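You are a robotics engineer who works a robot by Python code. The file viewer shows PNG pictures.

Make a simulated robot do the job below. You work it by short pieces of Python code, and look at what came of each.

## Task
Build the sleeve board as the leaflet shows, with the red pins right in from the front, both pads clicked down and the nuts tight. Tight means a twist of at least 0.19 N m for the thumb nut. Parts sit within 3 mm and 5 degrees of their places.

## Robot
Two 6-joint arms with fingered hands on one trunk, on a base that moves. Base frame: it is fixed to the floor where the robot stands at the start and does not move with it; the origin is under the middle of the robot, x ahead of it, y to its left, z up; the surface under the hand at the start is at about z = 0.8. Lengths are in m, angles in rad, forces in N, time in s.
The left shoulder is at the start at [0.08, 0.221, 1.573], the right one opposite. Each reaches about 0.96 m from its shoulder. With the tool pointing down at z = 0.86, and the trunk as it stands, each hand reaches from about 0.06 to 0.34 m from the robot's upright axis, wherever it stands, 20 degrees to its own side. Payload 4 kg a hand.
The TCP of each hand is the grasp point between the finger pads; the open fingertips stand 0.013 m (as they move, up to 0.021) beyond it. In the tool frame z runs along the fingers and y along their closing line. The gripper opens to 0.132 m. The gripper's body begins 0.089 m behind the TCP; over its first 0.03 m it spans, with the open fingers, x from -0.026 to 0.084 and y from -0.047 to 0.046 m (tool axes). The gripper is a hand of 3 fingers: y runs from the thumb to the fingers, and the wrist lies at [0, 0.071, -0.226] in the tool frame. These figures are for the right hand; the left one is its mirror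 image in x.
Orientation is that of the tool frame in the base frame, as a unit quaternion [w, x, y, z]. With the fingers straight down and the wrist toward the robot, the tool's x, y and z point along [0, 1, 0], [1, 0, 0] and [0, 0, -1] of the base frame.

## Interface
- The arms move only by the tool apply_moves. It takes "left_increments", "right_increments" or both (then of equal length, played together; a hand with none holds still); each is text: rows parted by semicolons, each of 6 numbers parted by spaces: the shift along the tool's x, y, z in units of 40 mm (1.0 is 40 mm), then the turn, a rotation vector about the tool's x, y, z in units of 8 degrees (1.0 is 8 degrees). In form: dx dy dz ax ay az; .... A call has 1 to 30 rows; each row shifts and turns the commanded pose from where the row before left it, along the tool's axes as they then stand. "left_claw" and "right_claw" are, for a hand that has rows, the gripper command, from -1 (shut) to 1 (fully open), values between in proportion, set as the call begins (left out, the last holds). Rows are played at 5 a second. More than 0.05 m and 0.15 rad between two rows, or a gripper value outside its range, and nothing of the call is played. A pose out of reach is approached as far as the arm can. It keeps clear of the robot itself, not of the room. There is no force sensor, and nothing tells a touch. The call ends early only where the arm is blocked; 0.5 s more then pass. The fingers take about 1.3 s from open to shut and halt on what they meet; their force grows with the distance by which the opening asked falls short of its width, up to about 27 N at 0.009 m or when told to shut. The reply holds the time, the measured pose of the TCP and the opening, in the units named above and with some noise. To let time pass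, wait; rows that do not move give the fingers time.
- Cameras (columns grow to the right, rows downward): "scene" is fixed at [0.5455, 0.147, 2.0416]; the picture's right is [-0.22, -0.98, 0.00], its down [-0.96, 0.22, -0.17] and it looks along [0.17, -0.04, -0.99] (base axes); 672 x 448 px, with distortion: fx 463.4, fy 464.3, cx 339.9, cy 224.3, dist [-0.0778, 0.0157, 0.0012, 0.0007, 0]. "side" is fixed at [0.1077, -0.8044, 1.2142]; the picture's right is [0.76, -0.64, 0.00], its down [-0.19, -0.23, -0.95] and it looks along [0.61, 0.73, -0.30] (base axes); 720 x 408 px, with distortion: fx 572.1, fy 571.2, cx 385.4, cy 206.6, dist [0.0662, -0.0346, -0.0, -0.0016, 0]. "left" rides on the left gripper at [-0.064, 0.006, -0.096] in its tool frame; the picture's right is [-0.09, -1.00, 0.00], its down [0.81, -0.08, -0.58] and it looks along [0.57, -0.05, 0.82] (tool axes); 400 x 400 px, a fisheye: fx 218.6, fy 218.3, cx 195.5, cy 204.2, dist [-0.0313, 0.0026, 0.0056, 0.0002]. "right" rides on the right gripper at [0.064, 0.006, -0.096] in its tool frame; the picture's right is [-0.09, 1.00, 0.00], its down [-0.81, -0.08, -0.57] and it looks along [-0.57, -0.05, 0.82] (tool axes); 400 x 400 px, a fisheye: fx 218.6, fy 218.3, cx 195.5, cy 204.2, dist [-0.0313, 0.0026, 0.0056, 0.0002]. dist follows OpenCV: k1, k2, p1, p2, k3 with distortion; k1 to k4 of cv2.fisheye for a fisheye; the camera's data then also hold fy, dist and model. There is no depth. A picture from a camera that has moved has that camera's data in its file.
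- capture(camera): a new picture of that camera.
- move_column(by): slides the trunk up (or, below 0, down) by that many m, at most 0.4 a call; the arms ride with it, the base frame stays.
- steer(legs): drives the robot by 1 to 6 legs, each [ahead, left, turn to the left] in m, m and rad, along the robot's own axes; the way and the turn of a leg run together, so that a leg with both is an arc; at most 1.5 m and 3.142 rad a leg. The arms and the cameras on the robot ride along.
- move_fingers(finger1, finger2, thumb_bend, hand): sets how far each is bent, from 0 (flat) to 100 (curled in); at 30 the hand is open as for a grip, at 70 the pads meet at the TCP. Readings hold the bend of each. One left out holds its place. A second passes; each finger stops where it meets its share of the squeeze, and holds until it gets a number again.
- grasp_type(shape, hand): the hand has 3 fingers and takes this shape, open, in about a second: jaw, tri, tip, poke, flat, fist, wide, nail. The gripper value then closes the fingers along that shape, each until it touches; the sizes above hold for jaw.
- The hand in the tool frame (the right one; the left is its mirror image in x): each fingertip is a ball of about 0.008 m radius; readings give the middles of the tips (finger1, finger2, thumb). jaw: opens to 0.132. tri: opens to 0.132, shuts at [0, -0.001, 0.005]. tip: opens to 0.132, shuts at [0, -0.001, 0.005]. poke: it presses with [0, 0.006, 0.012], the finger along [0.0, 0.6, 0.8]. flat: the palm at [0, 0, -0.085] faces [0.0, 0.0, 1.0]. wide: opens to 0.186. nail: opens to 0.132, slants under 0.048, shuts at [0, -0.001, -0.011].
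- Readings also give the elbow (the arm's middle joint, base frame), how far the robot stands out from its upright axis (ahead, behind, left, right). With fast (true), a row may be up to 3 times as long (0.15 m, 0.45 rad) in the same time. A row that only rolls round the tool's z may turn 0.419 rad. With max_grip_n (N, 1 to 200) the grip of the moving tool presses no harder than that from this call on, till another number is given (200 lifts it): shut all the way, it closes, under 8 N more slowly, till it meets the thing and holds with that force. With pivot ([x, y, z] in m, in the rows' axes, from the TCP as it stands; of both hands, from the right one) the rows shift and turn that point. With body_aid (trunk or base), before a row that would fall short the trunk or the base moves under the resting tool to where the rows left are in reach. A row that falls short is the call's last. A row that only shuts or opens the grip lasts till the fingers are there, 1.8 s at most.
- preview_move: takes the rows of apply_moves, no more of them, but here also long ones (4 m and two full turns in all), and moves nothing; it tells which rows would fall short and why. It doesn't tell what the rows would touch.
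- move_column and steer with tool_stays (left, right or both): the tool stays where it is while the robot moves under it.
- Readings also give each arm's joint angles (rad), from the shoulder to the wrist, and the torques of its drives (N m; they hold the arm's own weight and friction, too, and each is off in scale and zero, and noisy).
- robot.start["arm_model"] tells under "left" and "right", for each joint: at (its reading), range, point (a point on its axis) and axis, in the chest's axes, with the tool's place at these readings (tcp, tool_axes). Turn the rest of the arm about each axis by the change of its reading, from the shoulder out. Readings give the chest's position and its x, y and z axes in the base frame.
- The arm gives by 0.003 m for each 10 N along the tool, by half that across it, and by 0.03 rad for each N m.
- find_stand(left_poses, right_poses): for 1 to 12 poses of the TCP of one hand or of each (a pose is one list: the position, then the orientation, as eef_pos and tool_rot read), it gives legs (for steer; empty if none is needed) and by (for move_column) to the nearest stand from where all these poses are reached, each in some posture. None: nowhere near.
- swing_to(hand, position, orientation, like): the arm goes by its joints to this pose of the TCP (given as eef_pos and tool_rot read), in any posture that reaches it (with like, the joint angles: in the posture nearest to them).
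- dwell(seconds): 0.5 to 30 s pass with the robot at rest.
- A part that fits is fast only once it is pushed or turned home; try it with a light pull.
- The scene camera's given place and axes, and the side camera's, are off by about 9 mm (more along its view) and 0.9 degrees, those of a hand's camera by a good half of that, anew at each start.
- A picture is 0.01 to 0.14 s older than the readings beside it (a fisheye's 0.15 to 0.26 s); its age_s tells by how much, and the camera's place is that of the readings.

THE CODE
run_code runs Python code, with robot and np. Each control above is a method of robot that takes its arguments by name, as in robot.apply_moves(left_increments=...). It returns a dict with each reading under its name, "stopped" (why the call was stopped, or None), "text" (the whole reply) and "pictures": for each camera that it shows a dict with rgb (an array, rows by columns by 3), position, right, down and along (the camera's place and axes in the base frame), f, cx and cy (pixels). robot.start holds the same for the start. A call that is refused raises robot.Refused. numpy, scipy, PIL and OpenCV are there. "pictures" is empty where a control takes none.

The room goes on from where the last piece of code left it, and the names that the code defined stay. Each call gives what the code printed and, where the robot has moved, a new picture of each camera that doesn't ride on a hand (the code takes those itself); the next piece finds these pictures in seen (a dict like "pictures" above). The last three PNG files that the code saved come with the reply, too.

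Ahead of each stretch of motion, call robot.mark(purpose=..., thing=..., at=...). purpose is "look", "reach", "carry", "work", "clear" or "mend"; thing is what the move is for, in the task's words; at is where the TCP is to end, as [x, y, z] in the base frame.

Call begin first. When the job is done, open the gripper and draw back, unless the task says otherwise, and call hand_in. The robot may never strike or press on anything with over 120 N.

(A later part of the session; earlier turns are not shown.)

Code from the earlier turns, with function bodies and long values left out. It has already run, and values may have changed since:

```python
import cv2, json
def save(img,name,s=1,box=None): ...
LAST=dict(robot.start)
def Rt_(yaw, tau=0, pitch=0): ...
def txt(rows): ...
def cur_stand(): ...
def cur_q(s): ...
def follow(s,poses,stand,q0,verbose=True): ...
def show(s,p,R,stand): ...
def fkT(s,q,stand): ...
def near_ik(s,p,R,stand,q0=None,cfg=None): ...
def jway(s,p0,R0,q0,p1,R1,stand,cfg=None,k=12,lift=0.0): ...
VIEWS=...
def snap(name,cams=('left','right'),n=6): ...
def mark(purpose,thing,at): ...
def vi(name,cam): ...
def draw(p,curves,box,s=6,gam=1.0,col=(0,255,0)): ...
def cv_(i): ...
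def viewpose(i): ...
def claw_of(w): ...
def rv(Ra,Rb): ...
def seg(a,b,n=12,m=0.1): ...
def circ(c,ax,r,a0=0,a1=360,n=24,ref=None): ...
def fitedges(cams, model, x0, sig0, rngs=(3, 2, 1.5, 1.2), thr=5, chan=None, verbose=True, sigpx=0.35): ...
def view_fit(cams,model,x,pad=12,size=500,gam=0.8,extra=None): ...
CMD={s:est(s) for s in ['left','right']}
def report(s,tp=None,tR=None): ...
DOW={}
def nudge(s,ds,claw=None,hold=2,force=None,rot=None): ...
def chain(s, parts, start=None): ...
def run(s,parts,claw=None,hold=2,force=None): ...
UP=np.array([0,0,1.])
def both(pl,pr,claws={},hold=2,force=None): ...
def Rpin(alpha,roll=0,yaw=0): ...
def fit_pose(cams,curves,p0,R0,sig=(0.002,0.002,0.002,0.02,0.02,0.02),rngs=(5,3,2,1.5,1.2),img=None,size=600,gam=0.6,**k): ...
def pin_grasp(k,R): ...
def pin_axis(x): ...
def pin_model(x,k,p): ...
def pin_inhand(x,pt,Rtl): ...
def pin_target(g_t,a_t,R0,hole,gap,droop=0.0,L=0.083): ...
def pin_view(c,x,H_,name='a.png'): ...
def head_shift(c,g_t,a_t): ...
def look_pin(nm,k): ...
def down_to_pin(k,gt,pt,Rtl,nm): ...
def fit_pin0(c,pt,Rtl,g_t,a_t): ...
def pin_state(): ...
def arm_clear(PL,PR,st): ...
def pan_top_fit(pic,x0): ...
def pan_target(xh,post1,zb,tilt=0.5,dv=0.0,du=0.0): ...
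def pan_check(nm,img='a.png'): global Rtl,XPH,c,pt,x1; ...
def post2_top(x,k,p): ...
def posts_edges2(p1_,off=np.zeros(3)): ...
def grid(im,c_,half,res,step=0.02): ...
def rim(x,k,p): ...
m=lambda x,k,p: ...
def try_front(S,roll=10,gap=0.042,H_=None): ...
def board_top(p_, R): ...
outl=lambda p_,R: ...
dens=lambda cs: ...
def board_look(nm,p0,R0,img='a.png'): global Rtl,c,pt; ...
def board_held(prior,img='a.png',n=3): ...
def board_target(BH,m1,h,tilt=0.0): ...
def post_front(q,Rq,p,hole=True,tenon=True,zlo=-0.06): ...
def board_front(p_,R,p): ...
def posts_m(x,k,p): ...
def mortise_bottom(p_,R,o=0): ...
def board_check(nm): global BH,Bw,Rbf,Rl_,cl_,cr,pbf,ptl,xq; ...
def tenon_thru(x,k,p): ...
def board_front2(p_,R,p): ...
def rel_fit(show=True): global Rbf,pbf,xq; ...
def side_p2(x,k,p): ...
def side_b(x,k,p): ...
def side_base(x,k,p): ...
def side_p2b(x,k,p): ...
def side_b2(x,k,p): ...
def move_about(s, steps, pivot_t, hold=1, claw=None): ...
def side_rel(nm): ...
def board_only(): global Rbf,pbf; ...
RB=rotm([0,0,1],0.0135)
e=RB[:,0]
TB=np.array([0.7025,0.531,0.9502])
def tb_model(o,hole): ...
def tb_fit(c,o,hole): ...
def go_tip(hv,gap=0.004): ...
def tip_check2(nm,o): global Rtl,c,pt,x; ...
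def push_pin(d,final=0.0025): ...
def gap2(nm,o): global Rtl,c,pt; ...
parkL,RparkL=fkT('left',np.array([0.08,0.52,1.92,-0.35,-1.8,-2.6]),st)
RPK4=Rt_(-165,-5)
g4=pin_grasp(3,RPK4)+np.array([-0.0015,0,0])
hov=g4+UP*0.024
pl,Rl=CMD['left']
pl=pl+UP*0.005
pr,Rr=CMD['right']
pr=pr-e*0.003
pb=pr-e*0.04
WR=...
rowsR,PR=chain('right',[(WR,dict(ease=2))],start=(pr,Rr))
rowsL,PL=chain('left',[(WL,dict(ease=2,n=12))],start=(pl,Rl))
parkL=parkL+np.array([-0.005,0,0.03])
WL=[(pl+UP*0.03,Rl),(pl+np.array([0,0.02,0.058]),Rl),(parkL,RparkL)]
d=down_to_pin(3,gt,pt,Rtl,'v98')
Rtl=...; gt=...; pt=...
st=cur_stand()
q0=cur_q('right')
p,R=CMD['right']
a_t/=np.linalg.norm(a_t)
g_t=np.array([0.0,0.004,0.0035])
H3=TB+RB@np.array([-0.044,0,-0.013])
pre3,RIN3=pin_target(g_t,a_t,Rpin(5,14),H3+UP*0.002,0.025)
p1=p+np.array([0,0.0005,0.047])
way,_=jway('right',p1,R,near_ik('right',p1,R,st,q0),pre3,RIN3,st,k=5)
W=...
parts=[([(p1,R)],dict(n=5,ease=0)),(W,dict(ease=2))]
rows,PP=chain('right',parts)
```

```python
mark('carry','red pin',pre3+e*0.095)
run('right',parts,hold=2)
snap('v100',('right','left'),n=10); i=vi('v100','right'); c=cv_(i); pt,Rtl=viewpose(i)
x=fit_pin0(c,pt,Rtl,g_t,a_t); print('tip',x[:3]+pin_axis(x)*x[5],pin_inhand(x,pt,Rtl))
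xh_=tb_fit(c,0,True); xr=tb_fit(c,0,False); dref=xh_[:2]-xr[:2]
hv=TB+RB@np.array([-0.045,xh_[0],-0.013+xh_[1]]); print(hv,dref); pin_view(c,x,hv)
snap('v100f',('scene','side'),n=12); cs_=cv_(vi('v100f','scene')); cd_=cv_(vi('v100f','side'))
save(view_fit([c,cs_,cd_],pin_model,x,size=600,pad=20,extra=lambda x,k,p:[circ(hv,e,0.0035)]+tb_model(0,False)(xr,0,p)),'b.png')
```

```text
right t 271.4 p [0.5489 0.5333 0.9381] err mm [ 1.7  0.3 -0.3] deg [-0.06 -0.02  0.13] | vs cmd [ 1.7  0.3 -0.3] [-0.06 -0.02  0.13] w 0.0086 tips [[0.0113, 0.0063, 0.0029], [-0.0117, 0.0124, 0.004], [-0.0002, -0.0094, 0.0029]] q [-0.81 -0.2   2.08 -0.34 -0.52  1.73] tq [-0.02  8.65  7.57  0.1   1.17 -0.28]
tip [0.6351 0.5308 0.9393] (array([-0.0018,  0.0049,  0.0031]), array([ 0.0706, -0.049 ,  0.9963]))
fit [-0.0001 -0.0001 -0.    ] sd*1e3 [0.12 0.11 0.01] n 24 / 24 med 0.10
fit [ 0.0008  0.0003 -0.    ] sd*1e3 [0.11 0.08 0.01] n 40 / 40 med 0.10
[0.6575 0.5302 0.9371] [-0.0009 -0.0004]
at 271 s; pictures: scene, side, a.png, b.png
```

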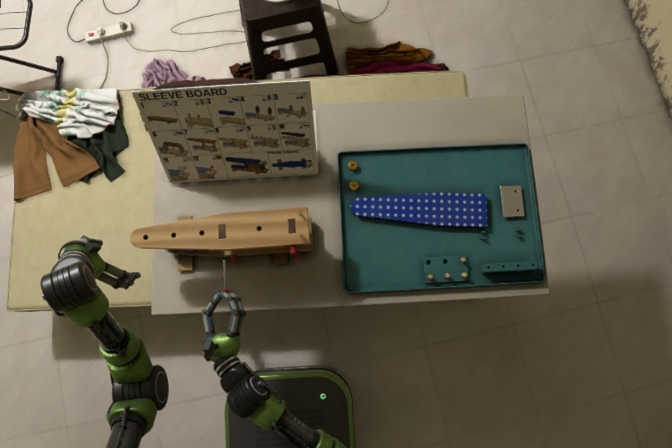

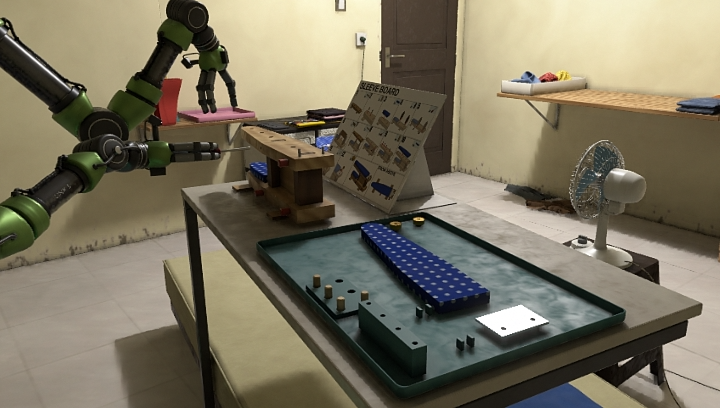

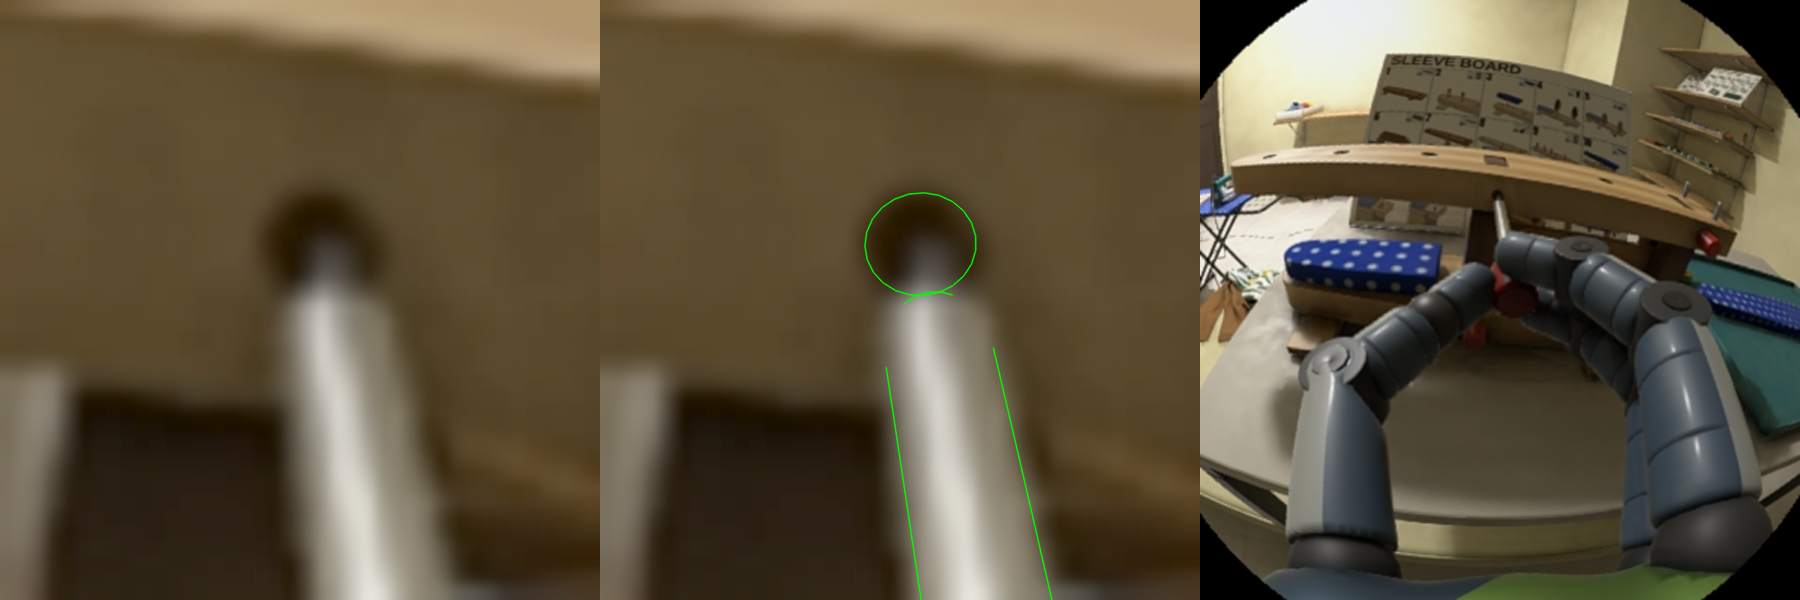

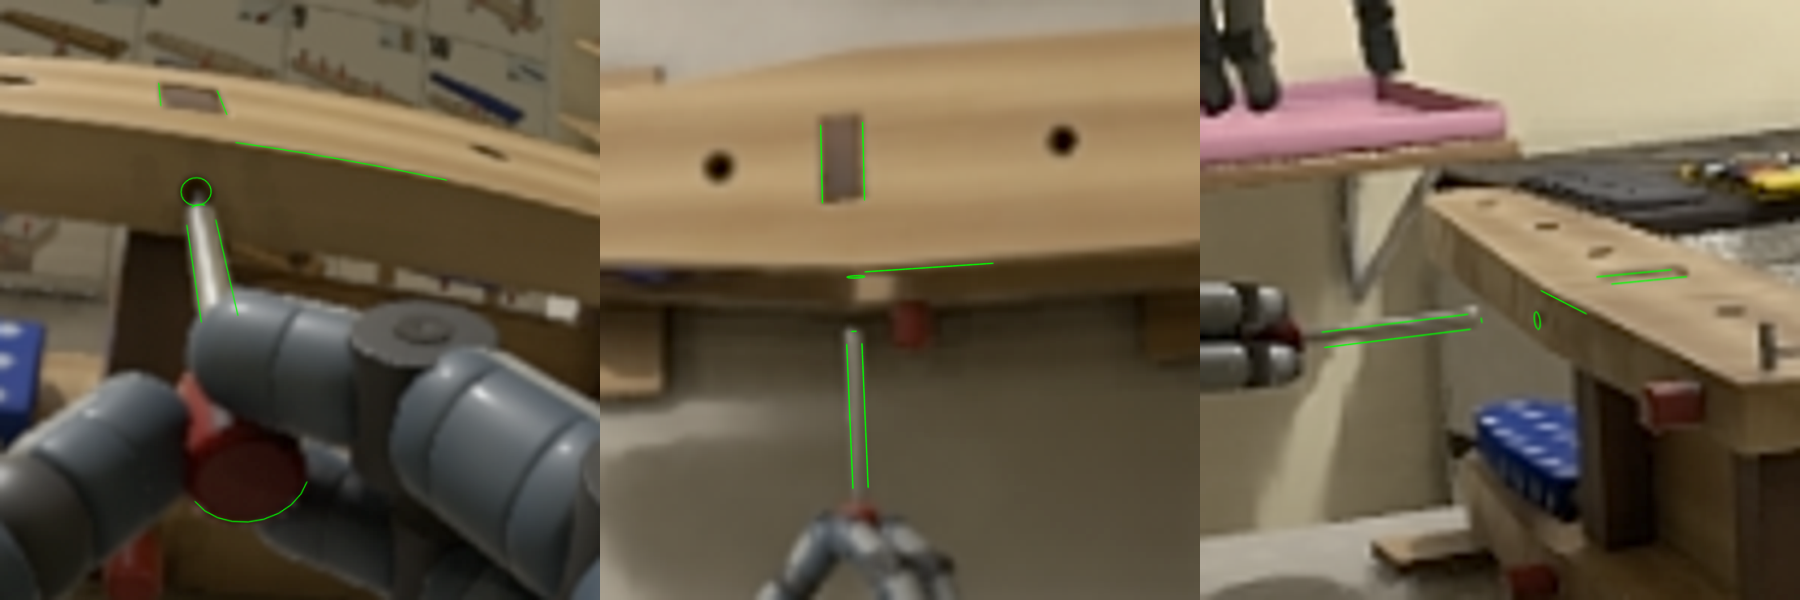

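```python
g_t,a_t=pin_inhand(x,pt,Rtl)
go_tip(hv); d=tip_check2('v101',0)
```

```text
view-est [0.4171 0.6938 0.2658] view-cmd [ 2.1292  1.039  -0.0385]
right t 272.8 p [0.5677 0.5338 0.9393] err mm [0.8 0.  1.1] deg [-0.07 -0.01  0.16] | vs cmd [0.8 0.  1.1] [-0.07 -0.01  0.16] w 0.0081 tips [[0.0112, 0.0057, 0.004], [-0.0117, 0.0124, 0.004], [-0.0002, -0.0094, 0.0029]] q [-0.77 -0.15  2.06 -0.26 -0.56  1.67] tq [-0.28 10.25  7.16  0.1   1.05 -0.29]
fit [ 0.571   0.529   0.9385  0.0099 -0.022   0.083 ] sd*1e3 [0.26 0.15 0.24 2.57 2.71 0.1 ] n 30 / 43 med 0.13
tip [0.654  0.5298 0.9366] (array([-0.0018,  0.0049,  0.0031]), array([ 0.0543, -0.0477,  0.9974]))
fit [0.0012 0.0017 0.    ] sd*1e3 [0.11 0.08 0.01] n 40 / 40 med 0.14
tip-hole [-3.4728 -0.8632 -1.9041]
at 273 s; pictures: scene, side, a.png
```

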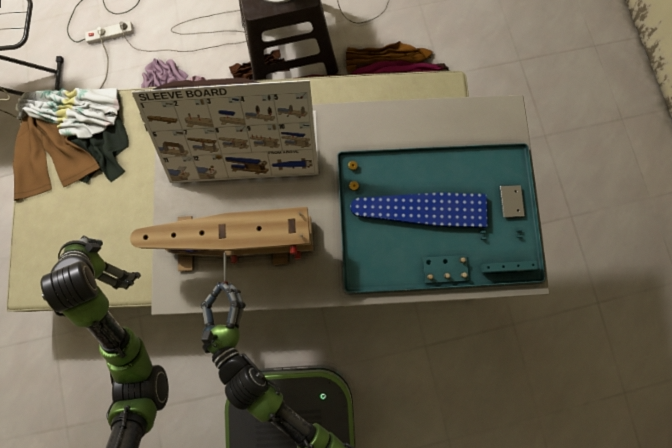

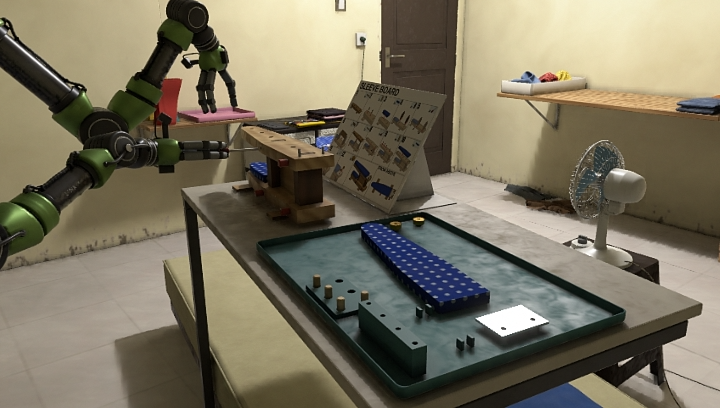

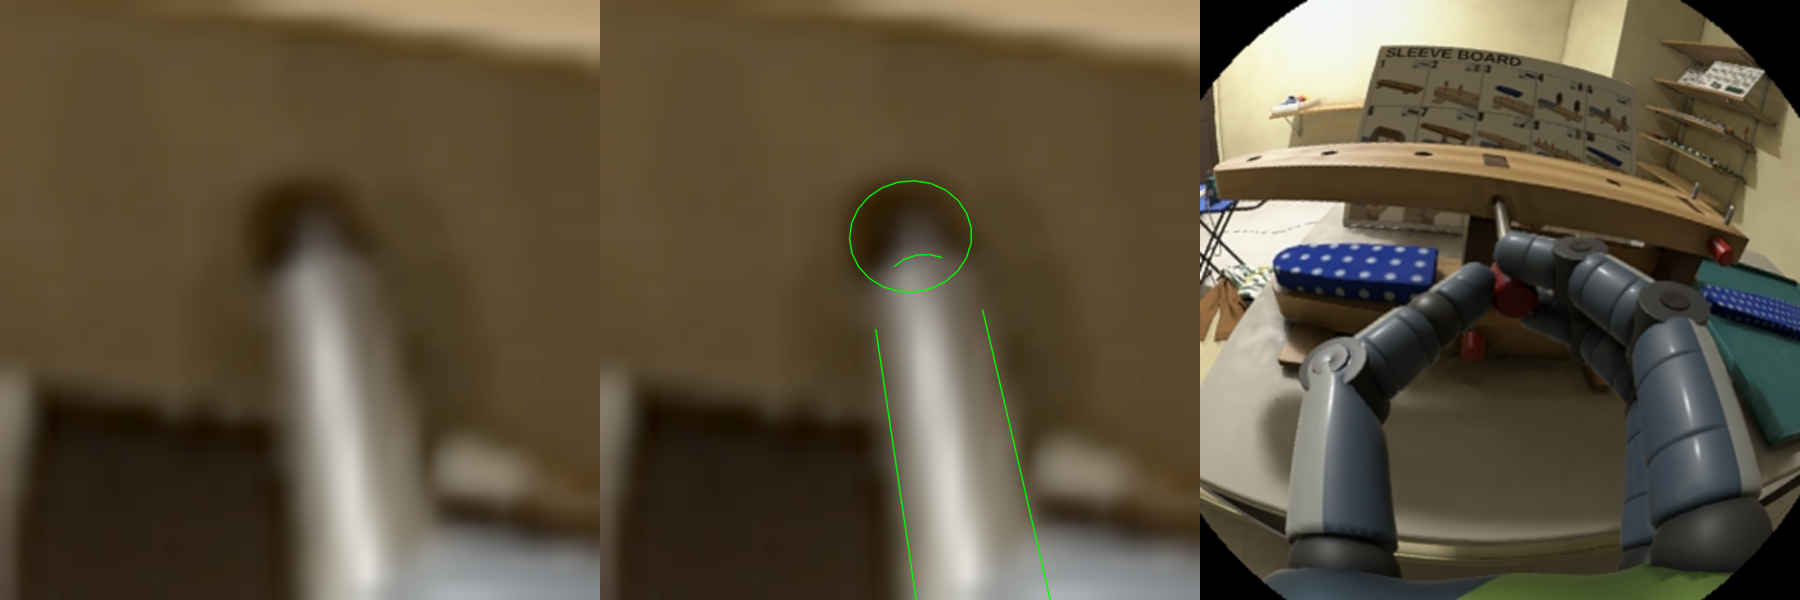

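```python
g_t,a_t=pin_inhand(x,pt,Rtl)
mark('work','red pin',CMD['right'][0]+e*0.074)
d2=d.copy(); d2[2]-=0.0001
ok=push_pin(d2,final=0.0018); print(ok)
def gap3(nm):
    global c,pt,Rtl
    snap(nm,('right',),n=6); i=vi(nm,'right'); c=cv_(i); pt,Rtl=viewpose(i); hs=head_shift(c,g_t,a_t)
    m=lambda x,k,p:[seg(TB+RB@np.array([-0.045+x[0],-0.06,x[1]]),TB+RB@np.array([-0.045+x[0],-0.03,x[1]]),20,0),seg(TB+RB@np.array([0.045+x[0],-0.08,x[1]]),TB+RB@np.array([0.045+x[0],-0.01,x[1]]),20,0),seg(TB+RB@np.array([-0.045+x[0],-0.11,-0.025+x[1]]),TB+RB@np.array([-0.045+x[0],-0.08,-0.025+x[1]]),10,0)]
    b=fitedges([c],m,[0,0],[0.005,0.003],rngs=(4,2,1.2),thr=3); hb=pt+Rtl@g_t+e*(0.013+hs[0])
    print('gap %.1f'%(((TB+RB@np.array([-0.045+b[0],0,0])-hb)@e)*1000),'z',hb[2])
    save(np.hstack([draw(c,m(b,0,c),(150,110,250,210),8,0.7),draw(c,m(b,0,c),(0,0,400,400),2,0.8)]),'a.png')
gap3('v102')
```

```text
right t 274.3 p [0.5747 0.5348 0.9405]  | vs cmd [-0.1  0.1  0.3] [-0.07 -0.    0.14] w 0.0081 tips [[0.0112, 0.0057, 0.004], [-0.0117, 0.0124, 0.004], [-0.0002, -0.0094, 0.0029]] q [-0.75 -0.13  2.05 -0.22 -0.56  1.64] tq [ 0.17 10.52  7.15  0.16  1.14 -0.28]
lag 0.1 slip 0.1
right t 275.8 p [0.6055 0.5358 0.941 ]  | vs cmd [0.6 0.7 0.8] [-0.07 -0.02  0.14] w 0.0084 tips [[0.0121, 0.0078, 0.0043], [-0.0117, 0.0124, 0.004], [-0.0002, -0.0094, 0.0029]] q [-0.7  -0.07  1.99 -0.12 -0.55  1.54] tq [ 0.02 11.89  7.18  0.23  1.02 -0.32]
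lag -0.6 slip -0.2
right t 277.9 p [0.6435 0.5361 0.9401]  | vs cmd [ 1.4  0.5 -0. ] [-0.03 -0.01  0.13] w 0.008 tips [[0.0124, 0.0058, 0.0041], [-0.0117, 0.0124, 0.004], [0.0, -0.0098, 0.0029]] q [-0.63  0.    1.9   0.   -0.54  1.42] tq [ 0.49 13.31  8.01  0.08  1.5  -0.4 ]
lag -1.4 slip -0.1
True
fit [0.0013 0.0004] sd*1e3 [0.52 0.21] n 39 / 50 med 0.14
gap 0.1 z 0.9388525773147836
at 278 s; pictures: scene, side, a.png
```

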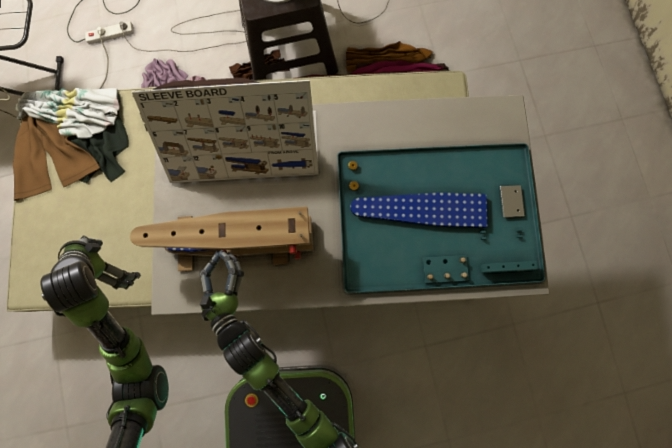

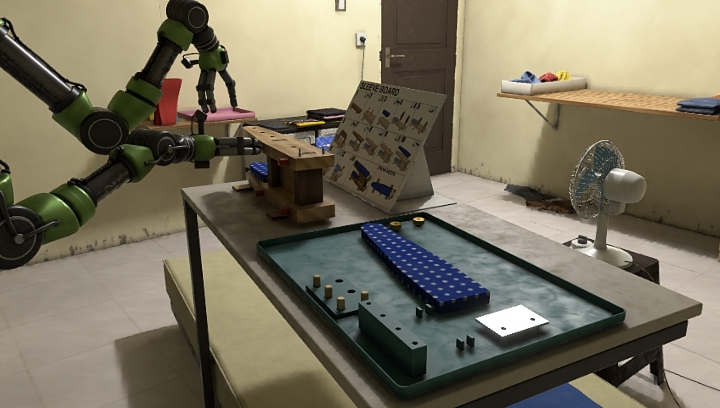

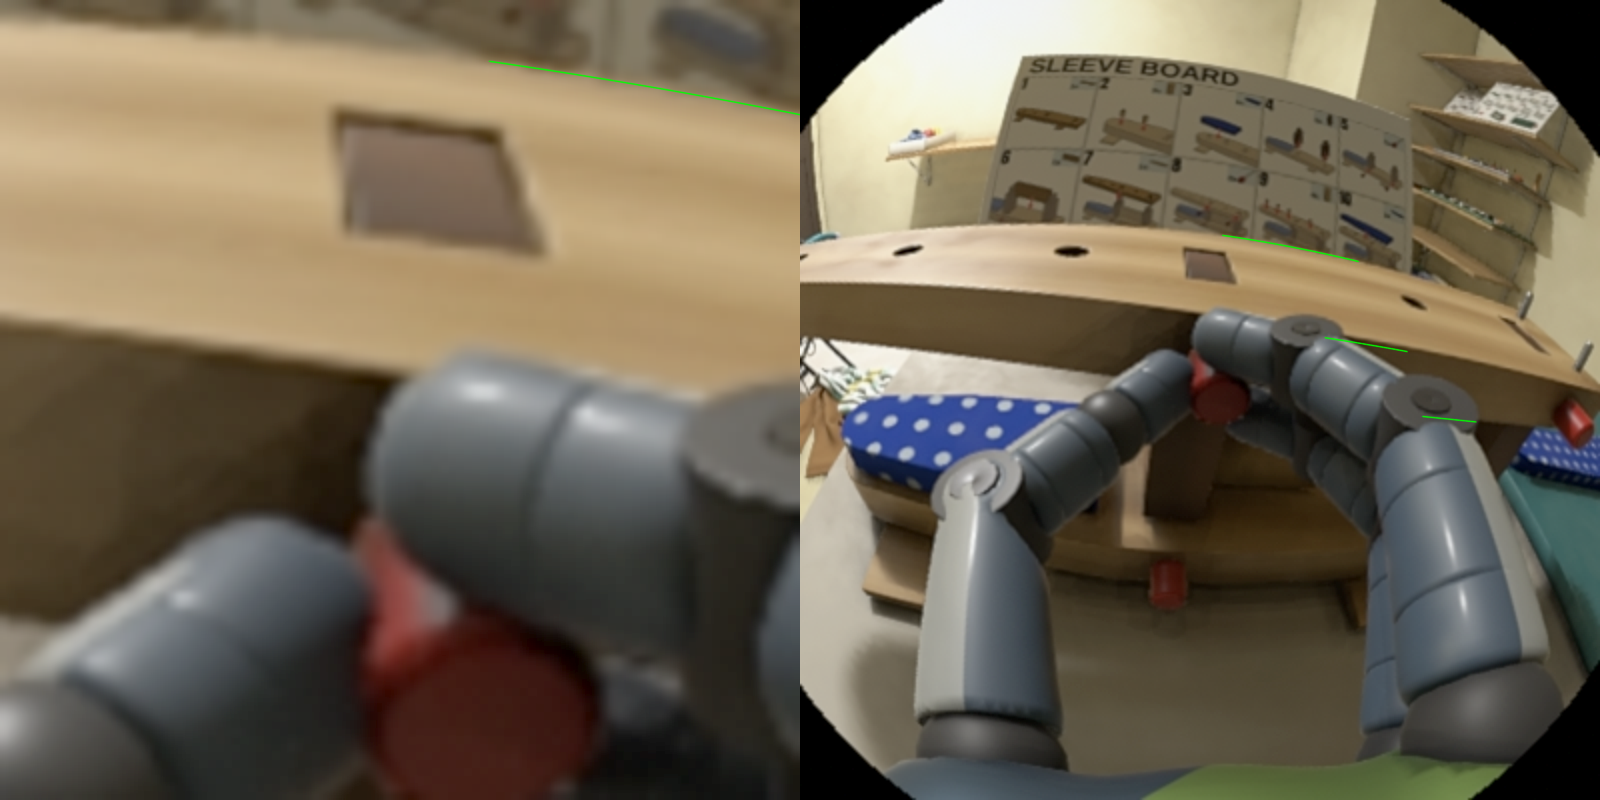

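```python
report('right'); report('left'); print(cur_stand()); print(e,g_t,a_t,TB,RB)
pin_state()
gap3('m1chk0')
print([ (i,v['name'],v['cam']) for i,v in enumerate(VIEWS)][-60:])
```

```text
right t 277.9 p [0.6435 0.5361 0.9401]  | vs cmd [ 1.4  0.5 -0. ] [-0.03 -0.01  0.13] w 0.008 tips [[0.0124, 0.0058, 0.0041], [-0.0117, 0.0124, 0.004], [0.0, -0.0098, 0.0029]] q [-0.63  0.    1.9   0.   -0.54  1.42] tq [ 0.49 13.31  8.01  0.08  1.5  -0.4 ]
left t 277.9 p [0.6374 0.7672 1.0101]  | vs cmd [-0.4  2.1  1.5] [-0.09  0.11 -0.17] w 0.103 tips [[-0.0117, 0.0595, 0.0044], [0.0119, 0.06, 0.0045], [-0.0006, -0.0613, 0.0036]] q [ 0.09  0.57  1.98 -0.35 -1.89 -2.64] tq [-0.49 19.89  5.65 -0.01  0.51 -0.15]
[np.float64(0.035298439901379), np.float64(0.47646813129581783), np.float64(0.007532925199432938), np.float64(1.271)]
[0.9999 0.0135 0.    ] [-0.0018  0.0049  0.0031] [ 0.0543 -0.0477  0.9974] [0.7025 0.531  0.9502] [[ 0.9999 -0.0135  0.    ]
 [ 0.0135  0.9999  0.    ]
 [ 0.      0.      1.    ]]
lag -1.4 slip -0.2
fit [0.001  0.0005] sd*1e3 [0.54 0.22] n 37 / 50 med 0.12
gap -0.1 z 0.9388525773147836
[(106, 'v67f', 'side'), (107, 'v68', 'right'), (108, 'v69', 'right'), (109, 'v70', 'scene'), (110, 'v70', 'left'), (111, 'v70', 'right'), (112, 'v71', 'left'), (113, 'v71', 'right'), (114, 'v72', 'left'), (115, 'v73', 'left'), (116, 'v74', 'left'), (117, 'v74', 'side'), (118, 'v74', 'scene'), (119, 'v75', 'left'), (120, 'v75', 'right'), (121, 'v75', 'side'), (122, 'v75', 'scene'), (123, 'v76', 'left'), (124, 'v77', 'left'), (125, 'v77f', 'side'), (126, 'v77f', 'scene'), (127, 'v78', 'left'), (128, 'v79', 'left'), (129, 'v79b', 'right'), (130, 'v80', 'right'), (131, 'v81', 'right'), (132, 'v82', 'right'), (133, 'v84', 'left'), (134, 'v84', 'right'), (135, 'v85', 'left'), (136, 'v86',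 'left'), (137, 'v87', 'left'), (138, 'v88', 'left'), (139, 'v88', 'right'), (140, 'v89', 'left'), (141, 'v89', 'right'), (142, 'v89f', 'side'), (143, 'v89f', 'scene'), (144, 'v90', 'left'), (145, 'v90', 'right'), (146, 'v90f', 'side'), (147, 'v91', 'left'), (148, 'v91', 'right'), (149, 'v92', 'left'), (150, 'v92', 'right'), (151, 'v93', 'left'), (152, 'v93', 'right'), (153, 'v94', 'right'), (154, 'v95', 'right'), (155, 'v96', 'right'), (156, 'v97', 'right'), (157, 'v98', 'right'), (158, 'v99', 'right'), (159, 'v100', 'right'), (160, 'v100', 'left'), (161, 'v100f', 'scene'), (162, 'v100f', 'side'), (163, 'v101', 'right'), (164, 'v102', 'right'), (165, 'm1chk0', 'right')]
at 278 s; pictures: a.png
```

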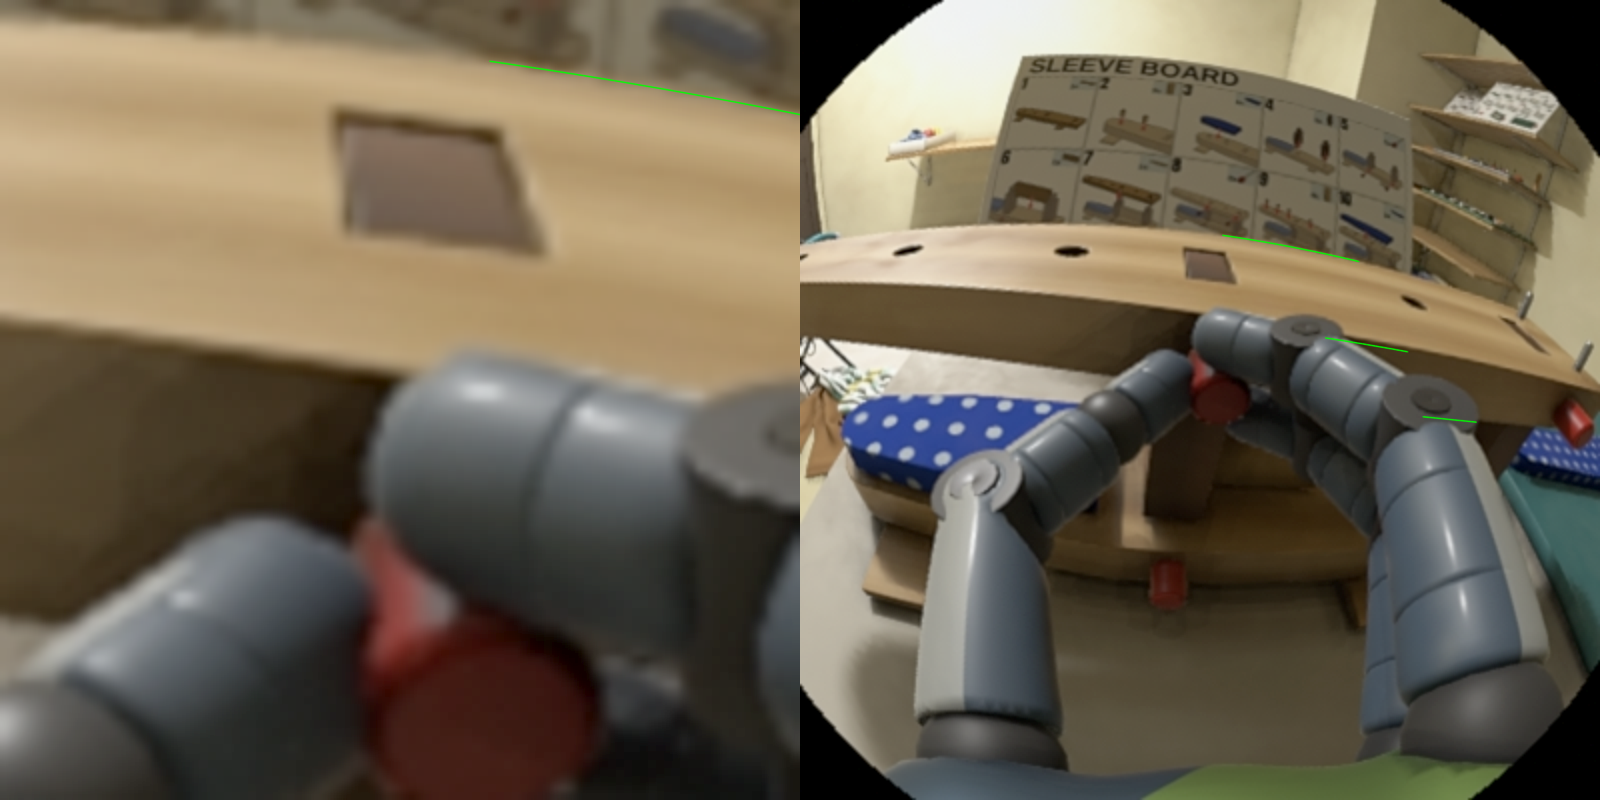

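```python
mark('work','upper left red pin',CMD['right'][0]+e*0.002)
nudge('right',[e*0.001,e*0.001],hold=2)
pin_state()
gap3('m1chk1')
```

```text
right t 278.8 p [0.6445 0.5354 0.9401]  | vs cmd [ 0.3 -0.3 -0.1] [-0.09 -0.01  0.2 ] w 0.0083 tips [[0.0124, 0.0058, 0.0041], [-0.0117, 0.0124, 0.004], [0.0001, -0.0089, 0.0028]] q [-0.63  0.    1.9   0.01 -0.54  1.41] tq [ 0.38 13.94  7.41  0.07  1.32 -0.32]
lag -0.3 slip -0.5
fit [-0.0008  0.0017] sd*1e3 [0.37 0.17] n 44 / 50 med 0.23
gap -2.5 z 0.9395736434353282
at 279 s; pictures: scene, side, a.png
```

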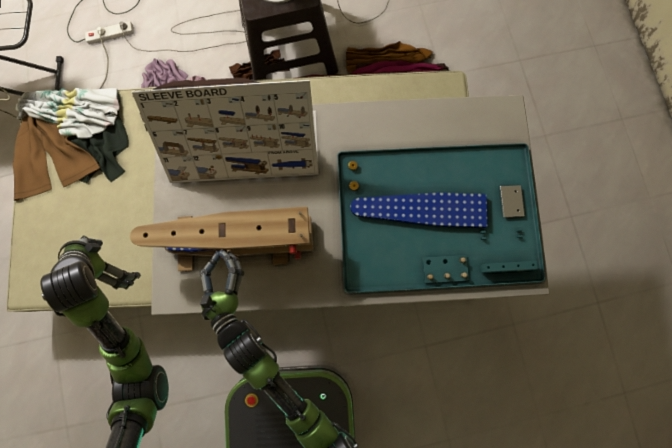

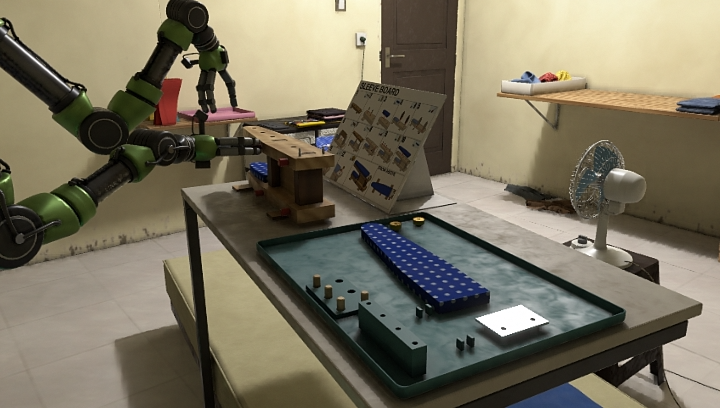

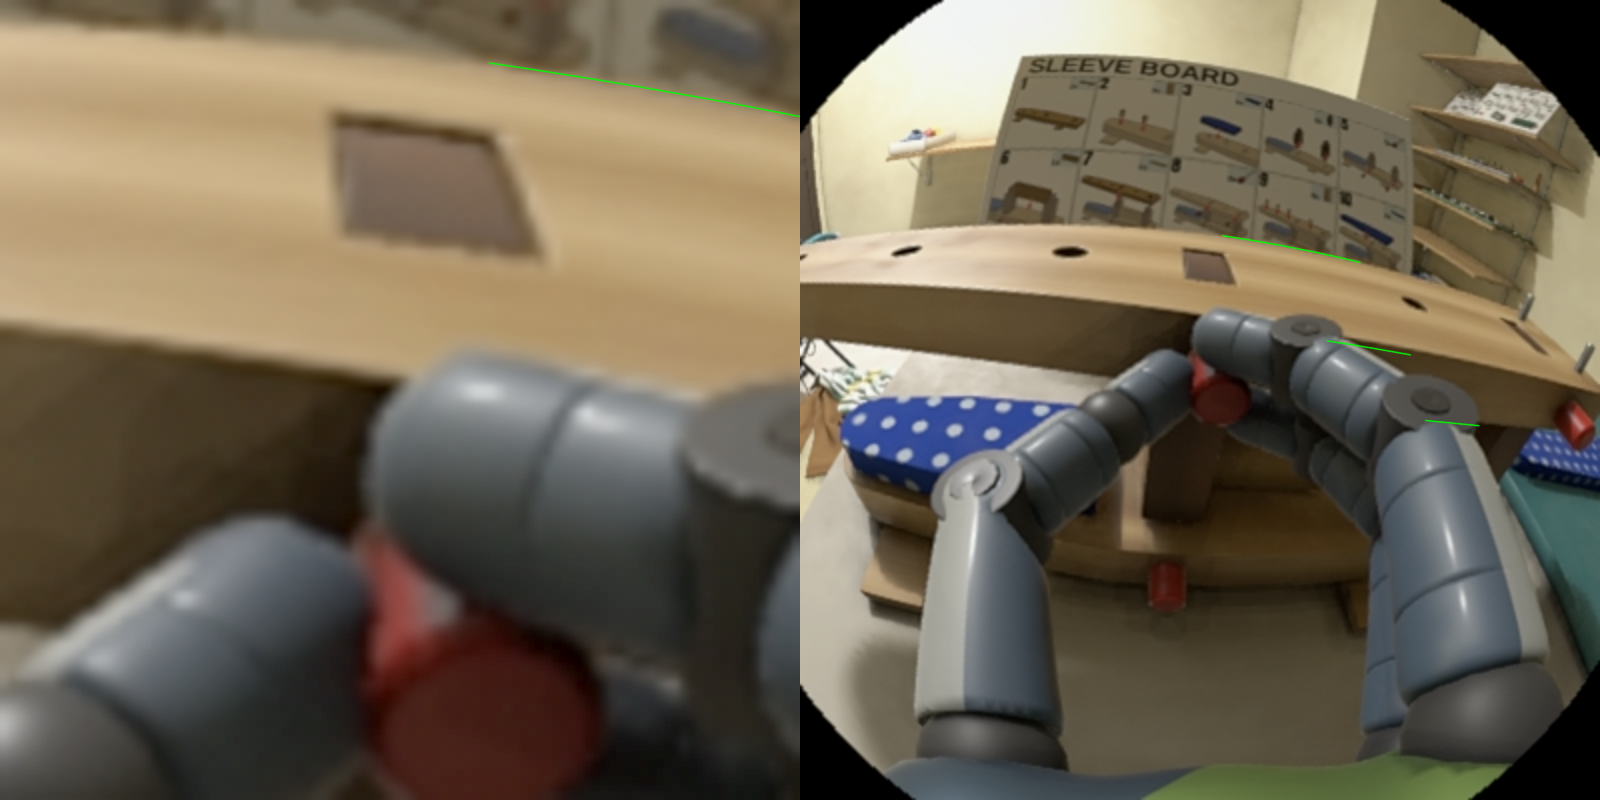

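```python
nudge('right',[e*0.001,e*0.0008],hold=2)
pin_state()
snap('m1chk2',('right',),n=6)
def shift_(a,b,box):
    A=a[box[1]:box[3],box[0]:box[2]].astype(np.float32).mean(-1); B=b.astype(np.float32).mean(-1)
    W=np.array([[1,0,box[0]],[0,1,box[1]]],np.float32)
    cc,W=cv2.findTransformECC(A,B,W,cv2.MOTION_TRANSLATION,(3,100,1e-6),None,1)
    return (W[:,2]-np.array(box[:2])).round(2)
ims=[VIEWS[vi(n,'right')]['pic']['rgb'] for n in('m1chk0','m1chk1','m1chk2')]
for nm,box in dict(leaf=(120,30,290,100),mort=(185,118,225,146),h3=(120,117,150,135),head=(196,182,228,214),lowpin=(170,275,200,310),m2pin=(372,195,398,228),shelf=(310,30,380,110)).items():
    print(nm,shift_(ims[0],ims[1],box),shift_(ims[1],ims[2],box))
```

```text
right t 279.7 p [0.6463 0.5354 0.94  ]  | vs cmd [ 0.3 -0.3 -0.2] [-0.07 -0.03  0.19] w 0.0083 tips [[0.0124, 0.0058, 0.0041], [-0.0117, 0.0124, 0.004], [0.0001, -0.0089, 0.0028]] q [-0.63  0.01  1.9   0.01 -0.54  1.41] tq [ 0.28 14.28  7.41  0.06  1.25 -0.25]
lag -0.3 slip -0.3
leaf [-0.07  0.06] [ 0.17 -0.1 ]
mort [-0.47  0.39] [0.21 0.5 ]
h3 [-0.8   0.31] [-0.28  0.5 ]
head [0.11 0.14] [ 0.09 -0.02]
lowpin [-0.56  1.32] [0.05 1.4 ]
m2pin [0.5 0.8] [1.23 1.41]
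shelf [0.16 0.2 ] [ 0.11 -0.  ]
at 280 s; pictures: scene, side
```

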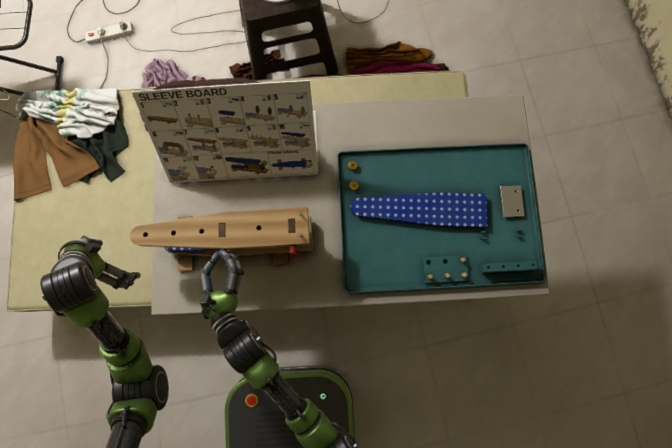

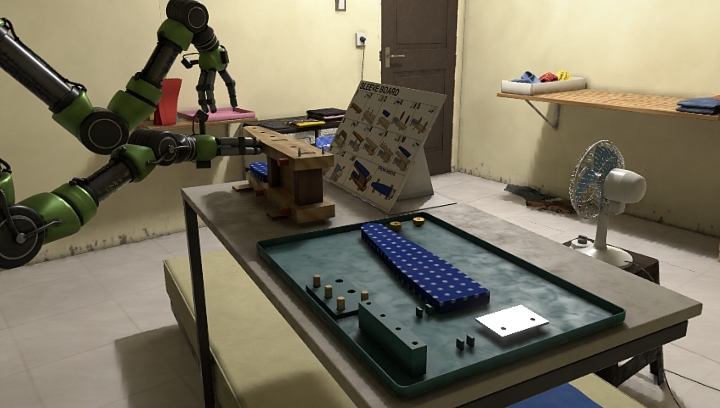

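```python
i=vi('m1chk2','right'); c=cv_(i); pt,Rtl=viewpose(i)
def btm(p_,R):
    f=lambda a,b,z=0:p_+R@np.array([a,b,z])
    cs=board_top(p_,R)+[circ(f(0,0.12),R[:,2],0.0065,0,345,16)]
    cs+=[seg(f(0.045,-0.19),f(0.045,-0.01),30,0)]
    cs+=[seg(f(-0.045,-0.0055),f(-0.045,-0.012),3,0)]
    return cs
p_,R_=fit_pose([c],btm,TB+np.array([0.002,0,0]),RB,sig=(0.006,0.003,0.003,0.02,0.02,0.02),rngs=(4,3,2,1.5,1.2))
print(p_,rv(R_,RB))
hs=head_shift(c,g_t,a_t); hb=pt+Rtl@g_t+e*(0.013+hs[0]); print('hb',hb,'gap',((p_+R_@np.array([-0.045,0,0])-hb)@e)*1000)
save(draw(c,btm(p_,R_),(0,90,400,240),4,0.8),'a.png')
```

```text
fit [ 0.0016  0.0002  0.001  -0.0017  0.0137 -0.0084] sd*1e3 [0.19 0.06 0.07 0.65 1.69 1.91] n 140 / 141 med 0.19
[0.7061 0.5312 0.9512] [-0.1099  0.7856 -0.4842]
hb [0.6612 0.5301 0.9392] gap -0.07558113352845386
at 280 s; pictures: a.png
```

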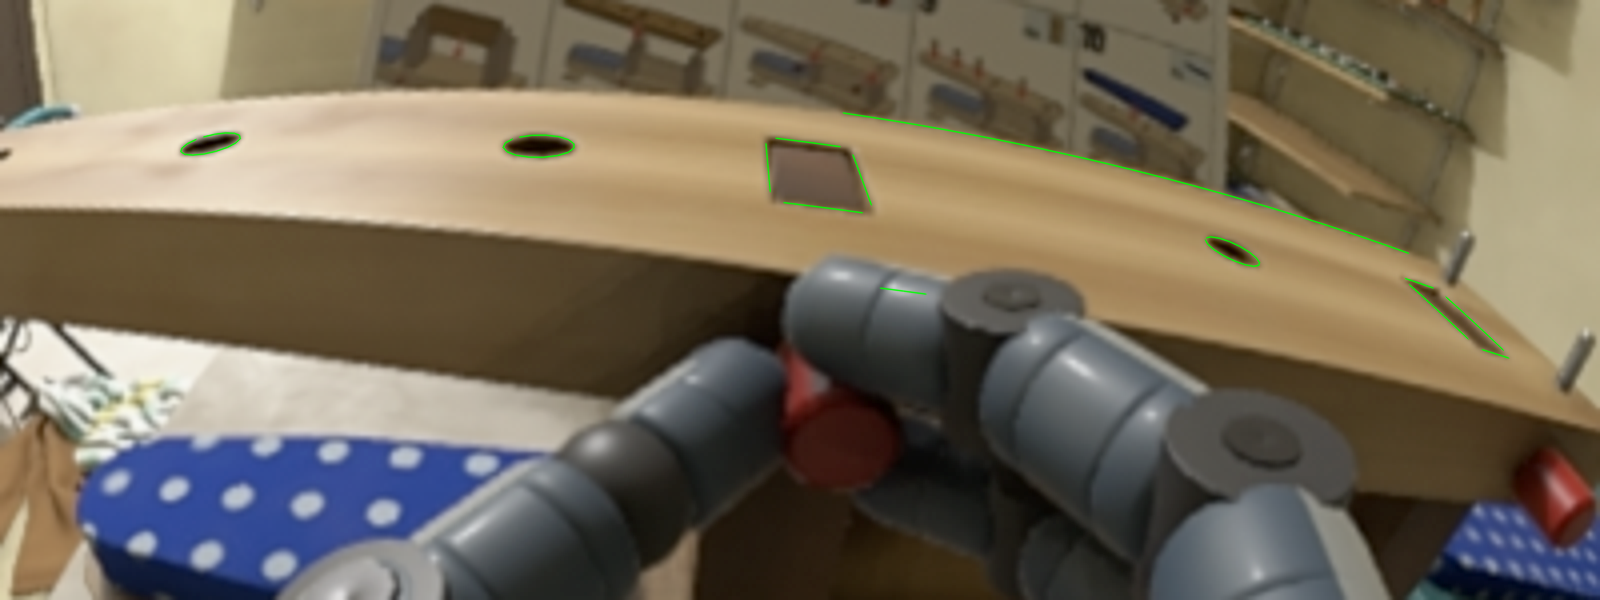

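```python
nudge('right',[e*0.0008,e*0.0008],hold=2)
snap('m1chk3',('right',),n=6)
pB=p_.copy(); RBn=R_.copy()
for n in('m1chk0','m1chk1','m1chk2','m1chk3'):
    i=vi(n,'right'); c=cv_(i); pt,Rtl=viewpose(i)
    p_,R_=fit_pose([c],btm,pB,RBn,sig=(0.006,0.003,0.003,0.02,0.02,0.02),rngs=(4,3,2,1.5,1.2),verbose=False)
    hs=head_shift(c,g_t,a_t); hb=pt+Rtl@g_t+e*(0.013+hs[0]); print(n,p_,rv(R_,RB).round(2),'hb',hb,'gap %.2f'%(((p_+R_@np.array([-0.045,0,0])-hb)@e)*1000),'slip',hs)
ims=[VIEWS[vi(n,'right')]['pic']['rgb'] for n in('m1chk1','m1chk2','m1chk3')]
for nm,box in dict(leaf=(120,30,290,100),mort=(185,118,225,146),h3=(120,117,150,135),head=(196,182,228,214),lowpin=(170,275,200,310),m2pin=(372,195,398,228),shelf=(310,30,380,110)).items():
    print(nm,shift_(ims[0],ims[1],box),shift_(ims[1],ims[2],box))
```

```text
right t 280.6 p [0.647  0.5354 0.9406]  | vs cmd [-0.5 -0.3  0.4] [-0.06 -0.02  0.27] w 0.0083 tips [[0.0124, 0.0058, 0.0041], [-0.0117, 0.0124, 0.004], [0.0001, -0.0089, 0.0028]] q [-0.62  0.01  1.89  0.02 -0.54  1.4 ] tq [ 1.1  13.74  6.57  0.08  1.02 -0.19]
m1chk0 [0.7061 0.5315 0.9506] [-0.02  0.73 -0.17] hb [0.6587 0.5308 0.9389] gap 2.43 slip [-0.0001 -0.0005]
m1chk1 [0.7061 0.5314 0.9513] [-0.06  0.85 -0.32] hb [0.6593 0.5302 0.9396] gap 1.86 slip [-0.0004 -0.0004]
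m1chk2 [0.7061 0.5312 0.9512] [-0.12  0.8  -0.5 ] hb [0.6612 0.5301 0.9392] gap -0.09 slip [-0.0003 -0.0005]
m1chk3 [0.7077 0.532  0.9513] [-0.1   1.51 -0.36] hb [0.6625 0.5309 0.9399] gap 0.28 slip [-0.0004 -0.0005]
leaf [ 0.17 -0.1 ] [-0.06  0.43]
mort [0.21 0.5 ] [0.13 0.8 ]
h3 [-0.28  0.5 ] [-0.08  0.62]
head [ 0.09 -0.02] [-0.07  0.03]
lowpin [0.05 1.4 ] [0.2  1.26]
m2pin [1.23 1.41] [0.15 0.23]
shelf [ 0.11 -0.  ] [-0.01  0.17]
at 281 s; pictures: scene, side
```

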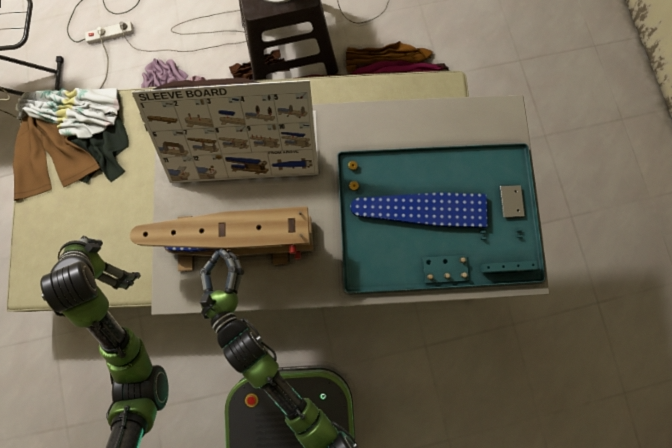

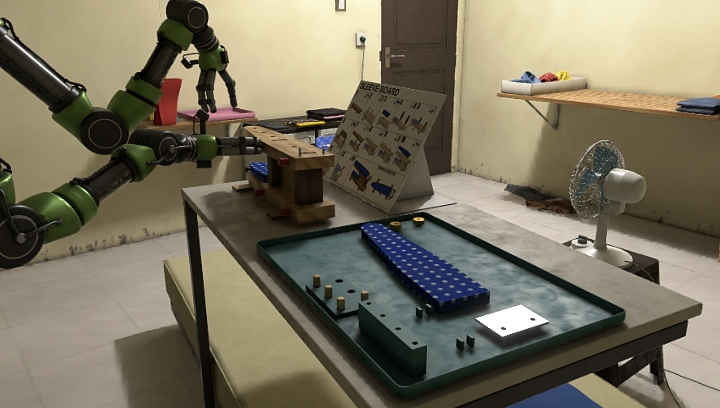

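```python
print(DOW)
S5=[0.16,0.24,0,1.27]
for H in(1.22,1.27,1.32):
    st=[0.16,0.24,0,H]; print('H',H)
    for n,(p,yw) in dict(n1=((0.575,0.014,0.83),150),n3=((0.5745,-0.076,0.83),145),f3=((0.6146,-0.076,0.83),148),h4=((0.706,0.441,0.975),200),h4up=((0.706,0.441,1.02),200),h3=((0.705,0.581,0.975),215),h1=((0.703,0.721,0.975),230),pad=((0.755,0.01,0.815),180)).items():
        print(n,end=' '); show('left',p,Rt_(yw),st)
st=cur_stand()
for q in([1.0,0.0,1.9,0,-0.54,1.4],[1.05,0.1,1.9,0,-0.7,1.4],[0.9,0.2,1.95,0,-0.8,1.4]):
    p,R=fkT('right',np.array(q),S5); print(p,R[:,2])
```

```text
{'f2': array([ 0.6146, -0.0315,  0.8297]), 'f3': array([ 0.6146, -0.0764,  0.8301]), 'n1': array([0.575 , 0.0139, 0.8296]), 'n2': array([ 0.5744, -0.0313,  0.8298]), 'n3': array([ 0.5745, -0.0763,  0.8298])}
H 1.22
n1 left (0.575, 0.014, 0.83) [-0.97  0.43  1.73 -0.28 -1.52 -2.77] m 0.23 B m 0.00 elb [0.34 0.3  0.9 ]
n3 left (0.5745, -0.076, 0.83) [-1.05  0.61  1.42 -0.28 -1.39 -2.74] m 0.26 B m 0.00 elb [0.36 0.25 0.94]
f3 left (0.6146, -0.076, 0.83) [-1.    0.68  1.31 -0.28 -1.34 -2.73] m 0.28 B m 0.00 elb [0.38 0.24 0.95]
h4 left (0.706, 0.441, 0.975) [-0.11  0.51  2.15 -0.32 -2.   -2.92] m 0.00 B m 0.00 elb [0.45 0.44 0.91]
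h4up left (0.706, 0.441, 1.02) [-0.11  0.62  2.15 -0.34 -2.11 -2.96] m -0.10 B m -0.10 elb [0.48 0.43 0.94]
h3 left (0.705, 0.581, 0.975) [ 0.19  0.53  2.11 -0.29 -1.98 -2.93] m 0.03 B m 0.01 elb [0.45 0.5  0.92]
h1 left (0.703, 0.721, 0.975) [ 0.45  0.62  1.93 -0.28 -1.89 -2.9 ] m 0.10 B m 0.00 elb [0.46 0.57 0.94]
pad left (0.755, 0.01, 0.815) [-0.79  0.8   1.03 -0.49 -1.33 -2.36] m 0.64 B m 0.21 elb [0.44 0.25 0.99]
H 1.27
n1 left (0.575, 0.014, 0.83) [-0.97  0.38  1.65 -0.29 -1.39 -2.73] m 0.27 B m 0.01 elb [0.33 0.32 0.94]
n3 left (0.5745, -0.076, 0.83) [-1.05  0.57  1.34 -0.29 -1.27 -2.7 ] m 0.30 B m 0.01 elb [0.35 0.26 0.98]
f3 left (0.6146, -0.076, 0.83) [-1.    0.64  1.22 -0.29 -1.23 -2.69] m 0.31 B m 0.01 elb [0.37 0.25 0.99]
h4 left (0.706, 0.441, 0.975) [-0.11  0.4   2.13 -0.3  -1.88 -2.87] m 0.13 B m 0.02 elb [0.42 0.44 0.94]
h4up left (0.706, 0.441, 1.02) [-0.11  0.5   2.15 -0.32 -1.99 -2.91] m 0.02 B m 0.02 elb [0.45 0.44 0.96]
h3 left (0.705, 0.581, 0.975) [ 0.19  0.42  2.09 -0.28 -1.85 -2.89] m 0.11 B m -0.00 elb [0.42 0.5  0.95]
h1 left (0.703, 0.721, 0.975) [ 0.45  0.52  1.91 -0.27 -1.77 -2.87] m 0.13 B m -0.01 elb [0.43 0.56 0.96]
pad left (0.755, 0.01, 0.815) [-0.79  0.79  0.91 -0.5  -1.21 -2.29] m 0.71 B m 0.23 elb [0.44 0.25 1.03]
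H 1.32
n1 left (0.575, 0.014, 0.83) [-0.97  0.34  1.56 -0.29 -1.27 -2.69] m 0.31 B m 0.02 elb [0.33 0.33 0.98]
n3 left (0.5745, -0.076, 0.83) [-1.05  0.55  1.23 -0.3  -1.15 -2.66] m 0.34 B m 0.02 elb [0.35 0.26 1.02]
f3 left (0.6146, -0.076, 0.83) [-1.    0.62  1.11 -0.31 -1.1  -2.65] m 0.35 B m 0.03 elb [0.37 0.25 1.04]
h4 left (0.706, 0.441, 0.975) [-0.11  0.3   2.09 -0.29 -1.75 -2.83] m 0.17 B m 0.01 elb [0.38 0.44 0.97]
h4up left (0.706, 0.441, 1.02) [-0.11  0.39  2.13 -0.3  -1.87 -2.87] m 0.13 B m 0.02 elb [0.41 0.44 0.99]
h3 left (0.705, 0.581, 0.975) [ 0.19  0.33  2.05 -0.27 -1.72 -2.85] m 0.15 B m -0.01 elb [0.39 0.49 0.98]
h1 left (0.703, 0.721, 0.975) [ 0.45  0.43  1.88 -0.27 -1.66 -2.84] m 0.17 B m -0.01 elb [0.41 0.54 1.  ]
pad left (0.755, 0.01, 0.815) [-0.79  0.8   0.74 -0.54 -1.08 -2.21] m 0.71 B m 0.26 elb [0.44 0.25 1.09]
[ 0.479  -0.526   0.9406] [-0.1158 -0.9918 -0.0538]
[ 0.4642 -0.5599  0.9664] [-0.1673 -0.9808 -0.1002]
[ 0.5595 -0.5338  1.0345] [-0.0165 -0.998  -0.0612]
at 281 s; pictures: none, as the robot has not moved
```

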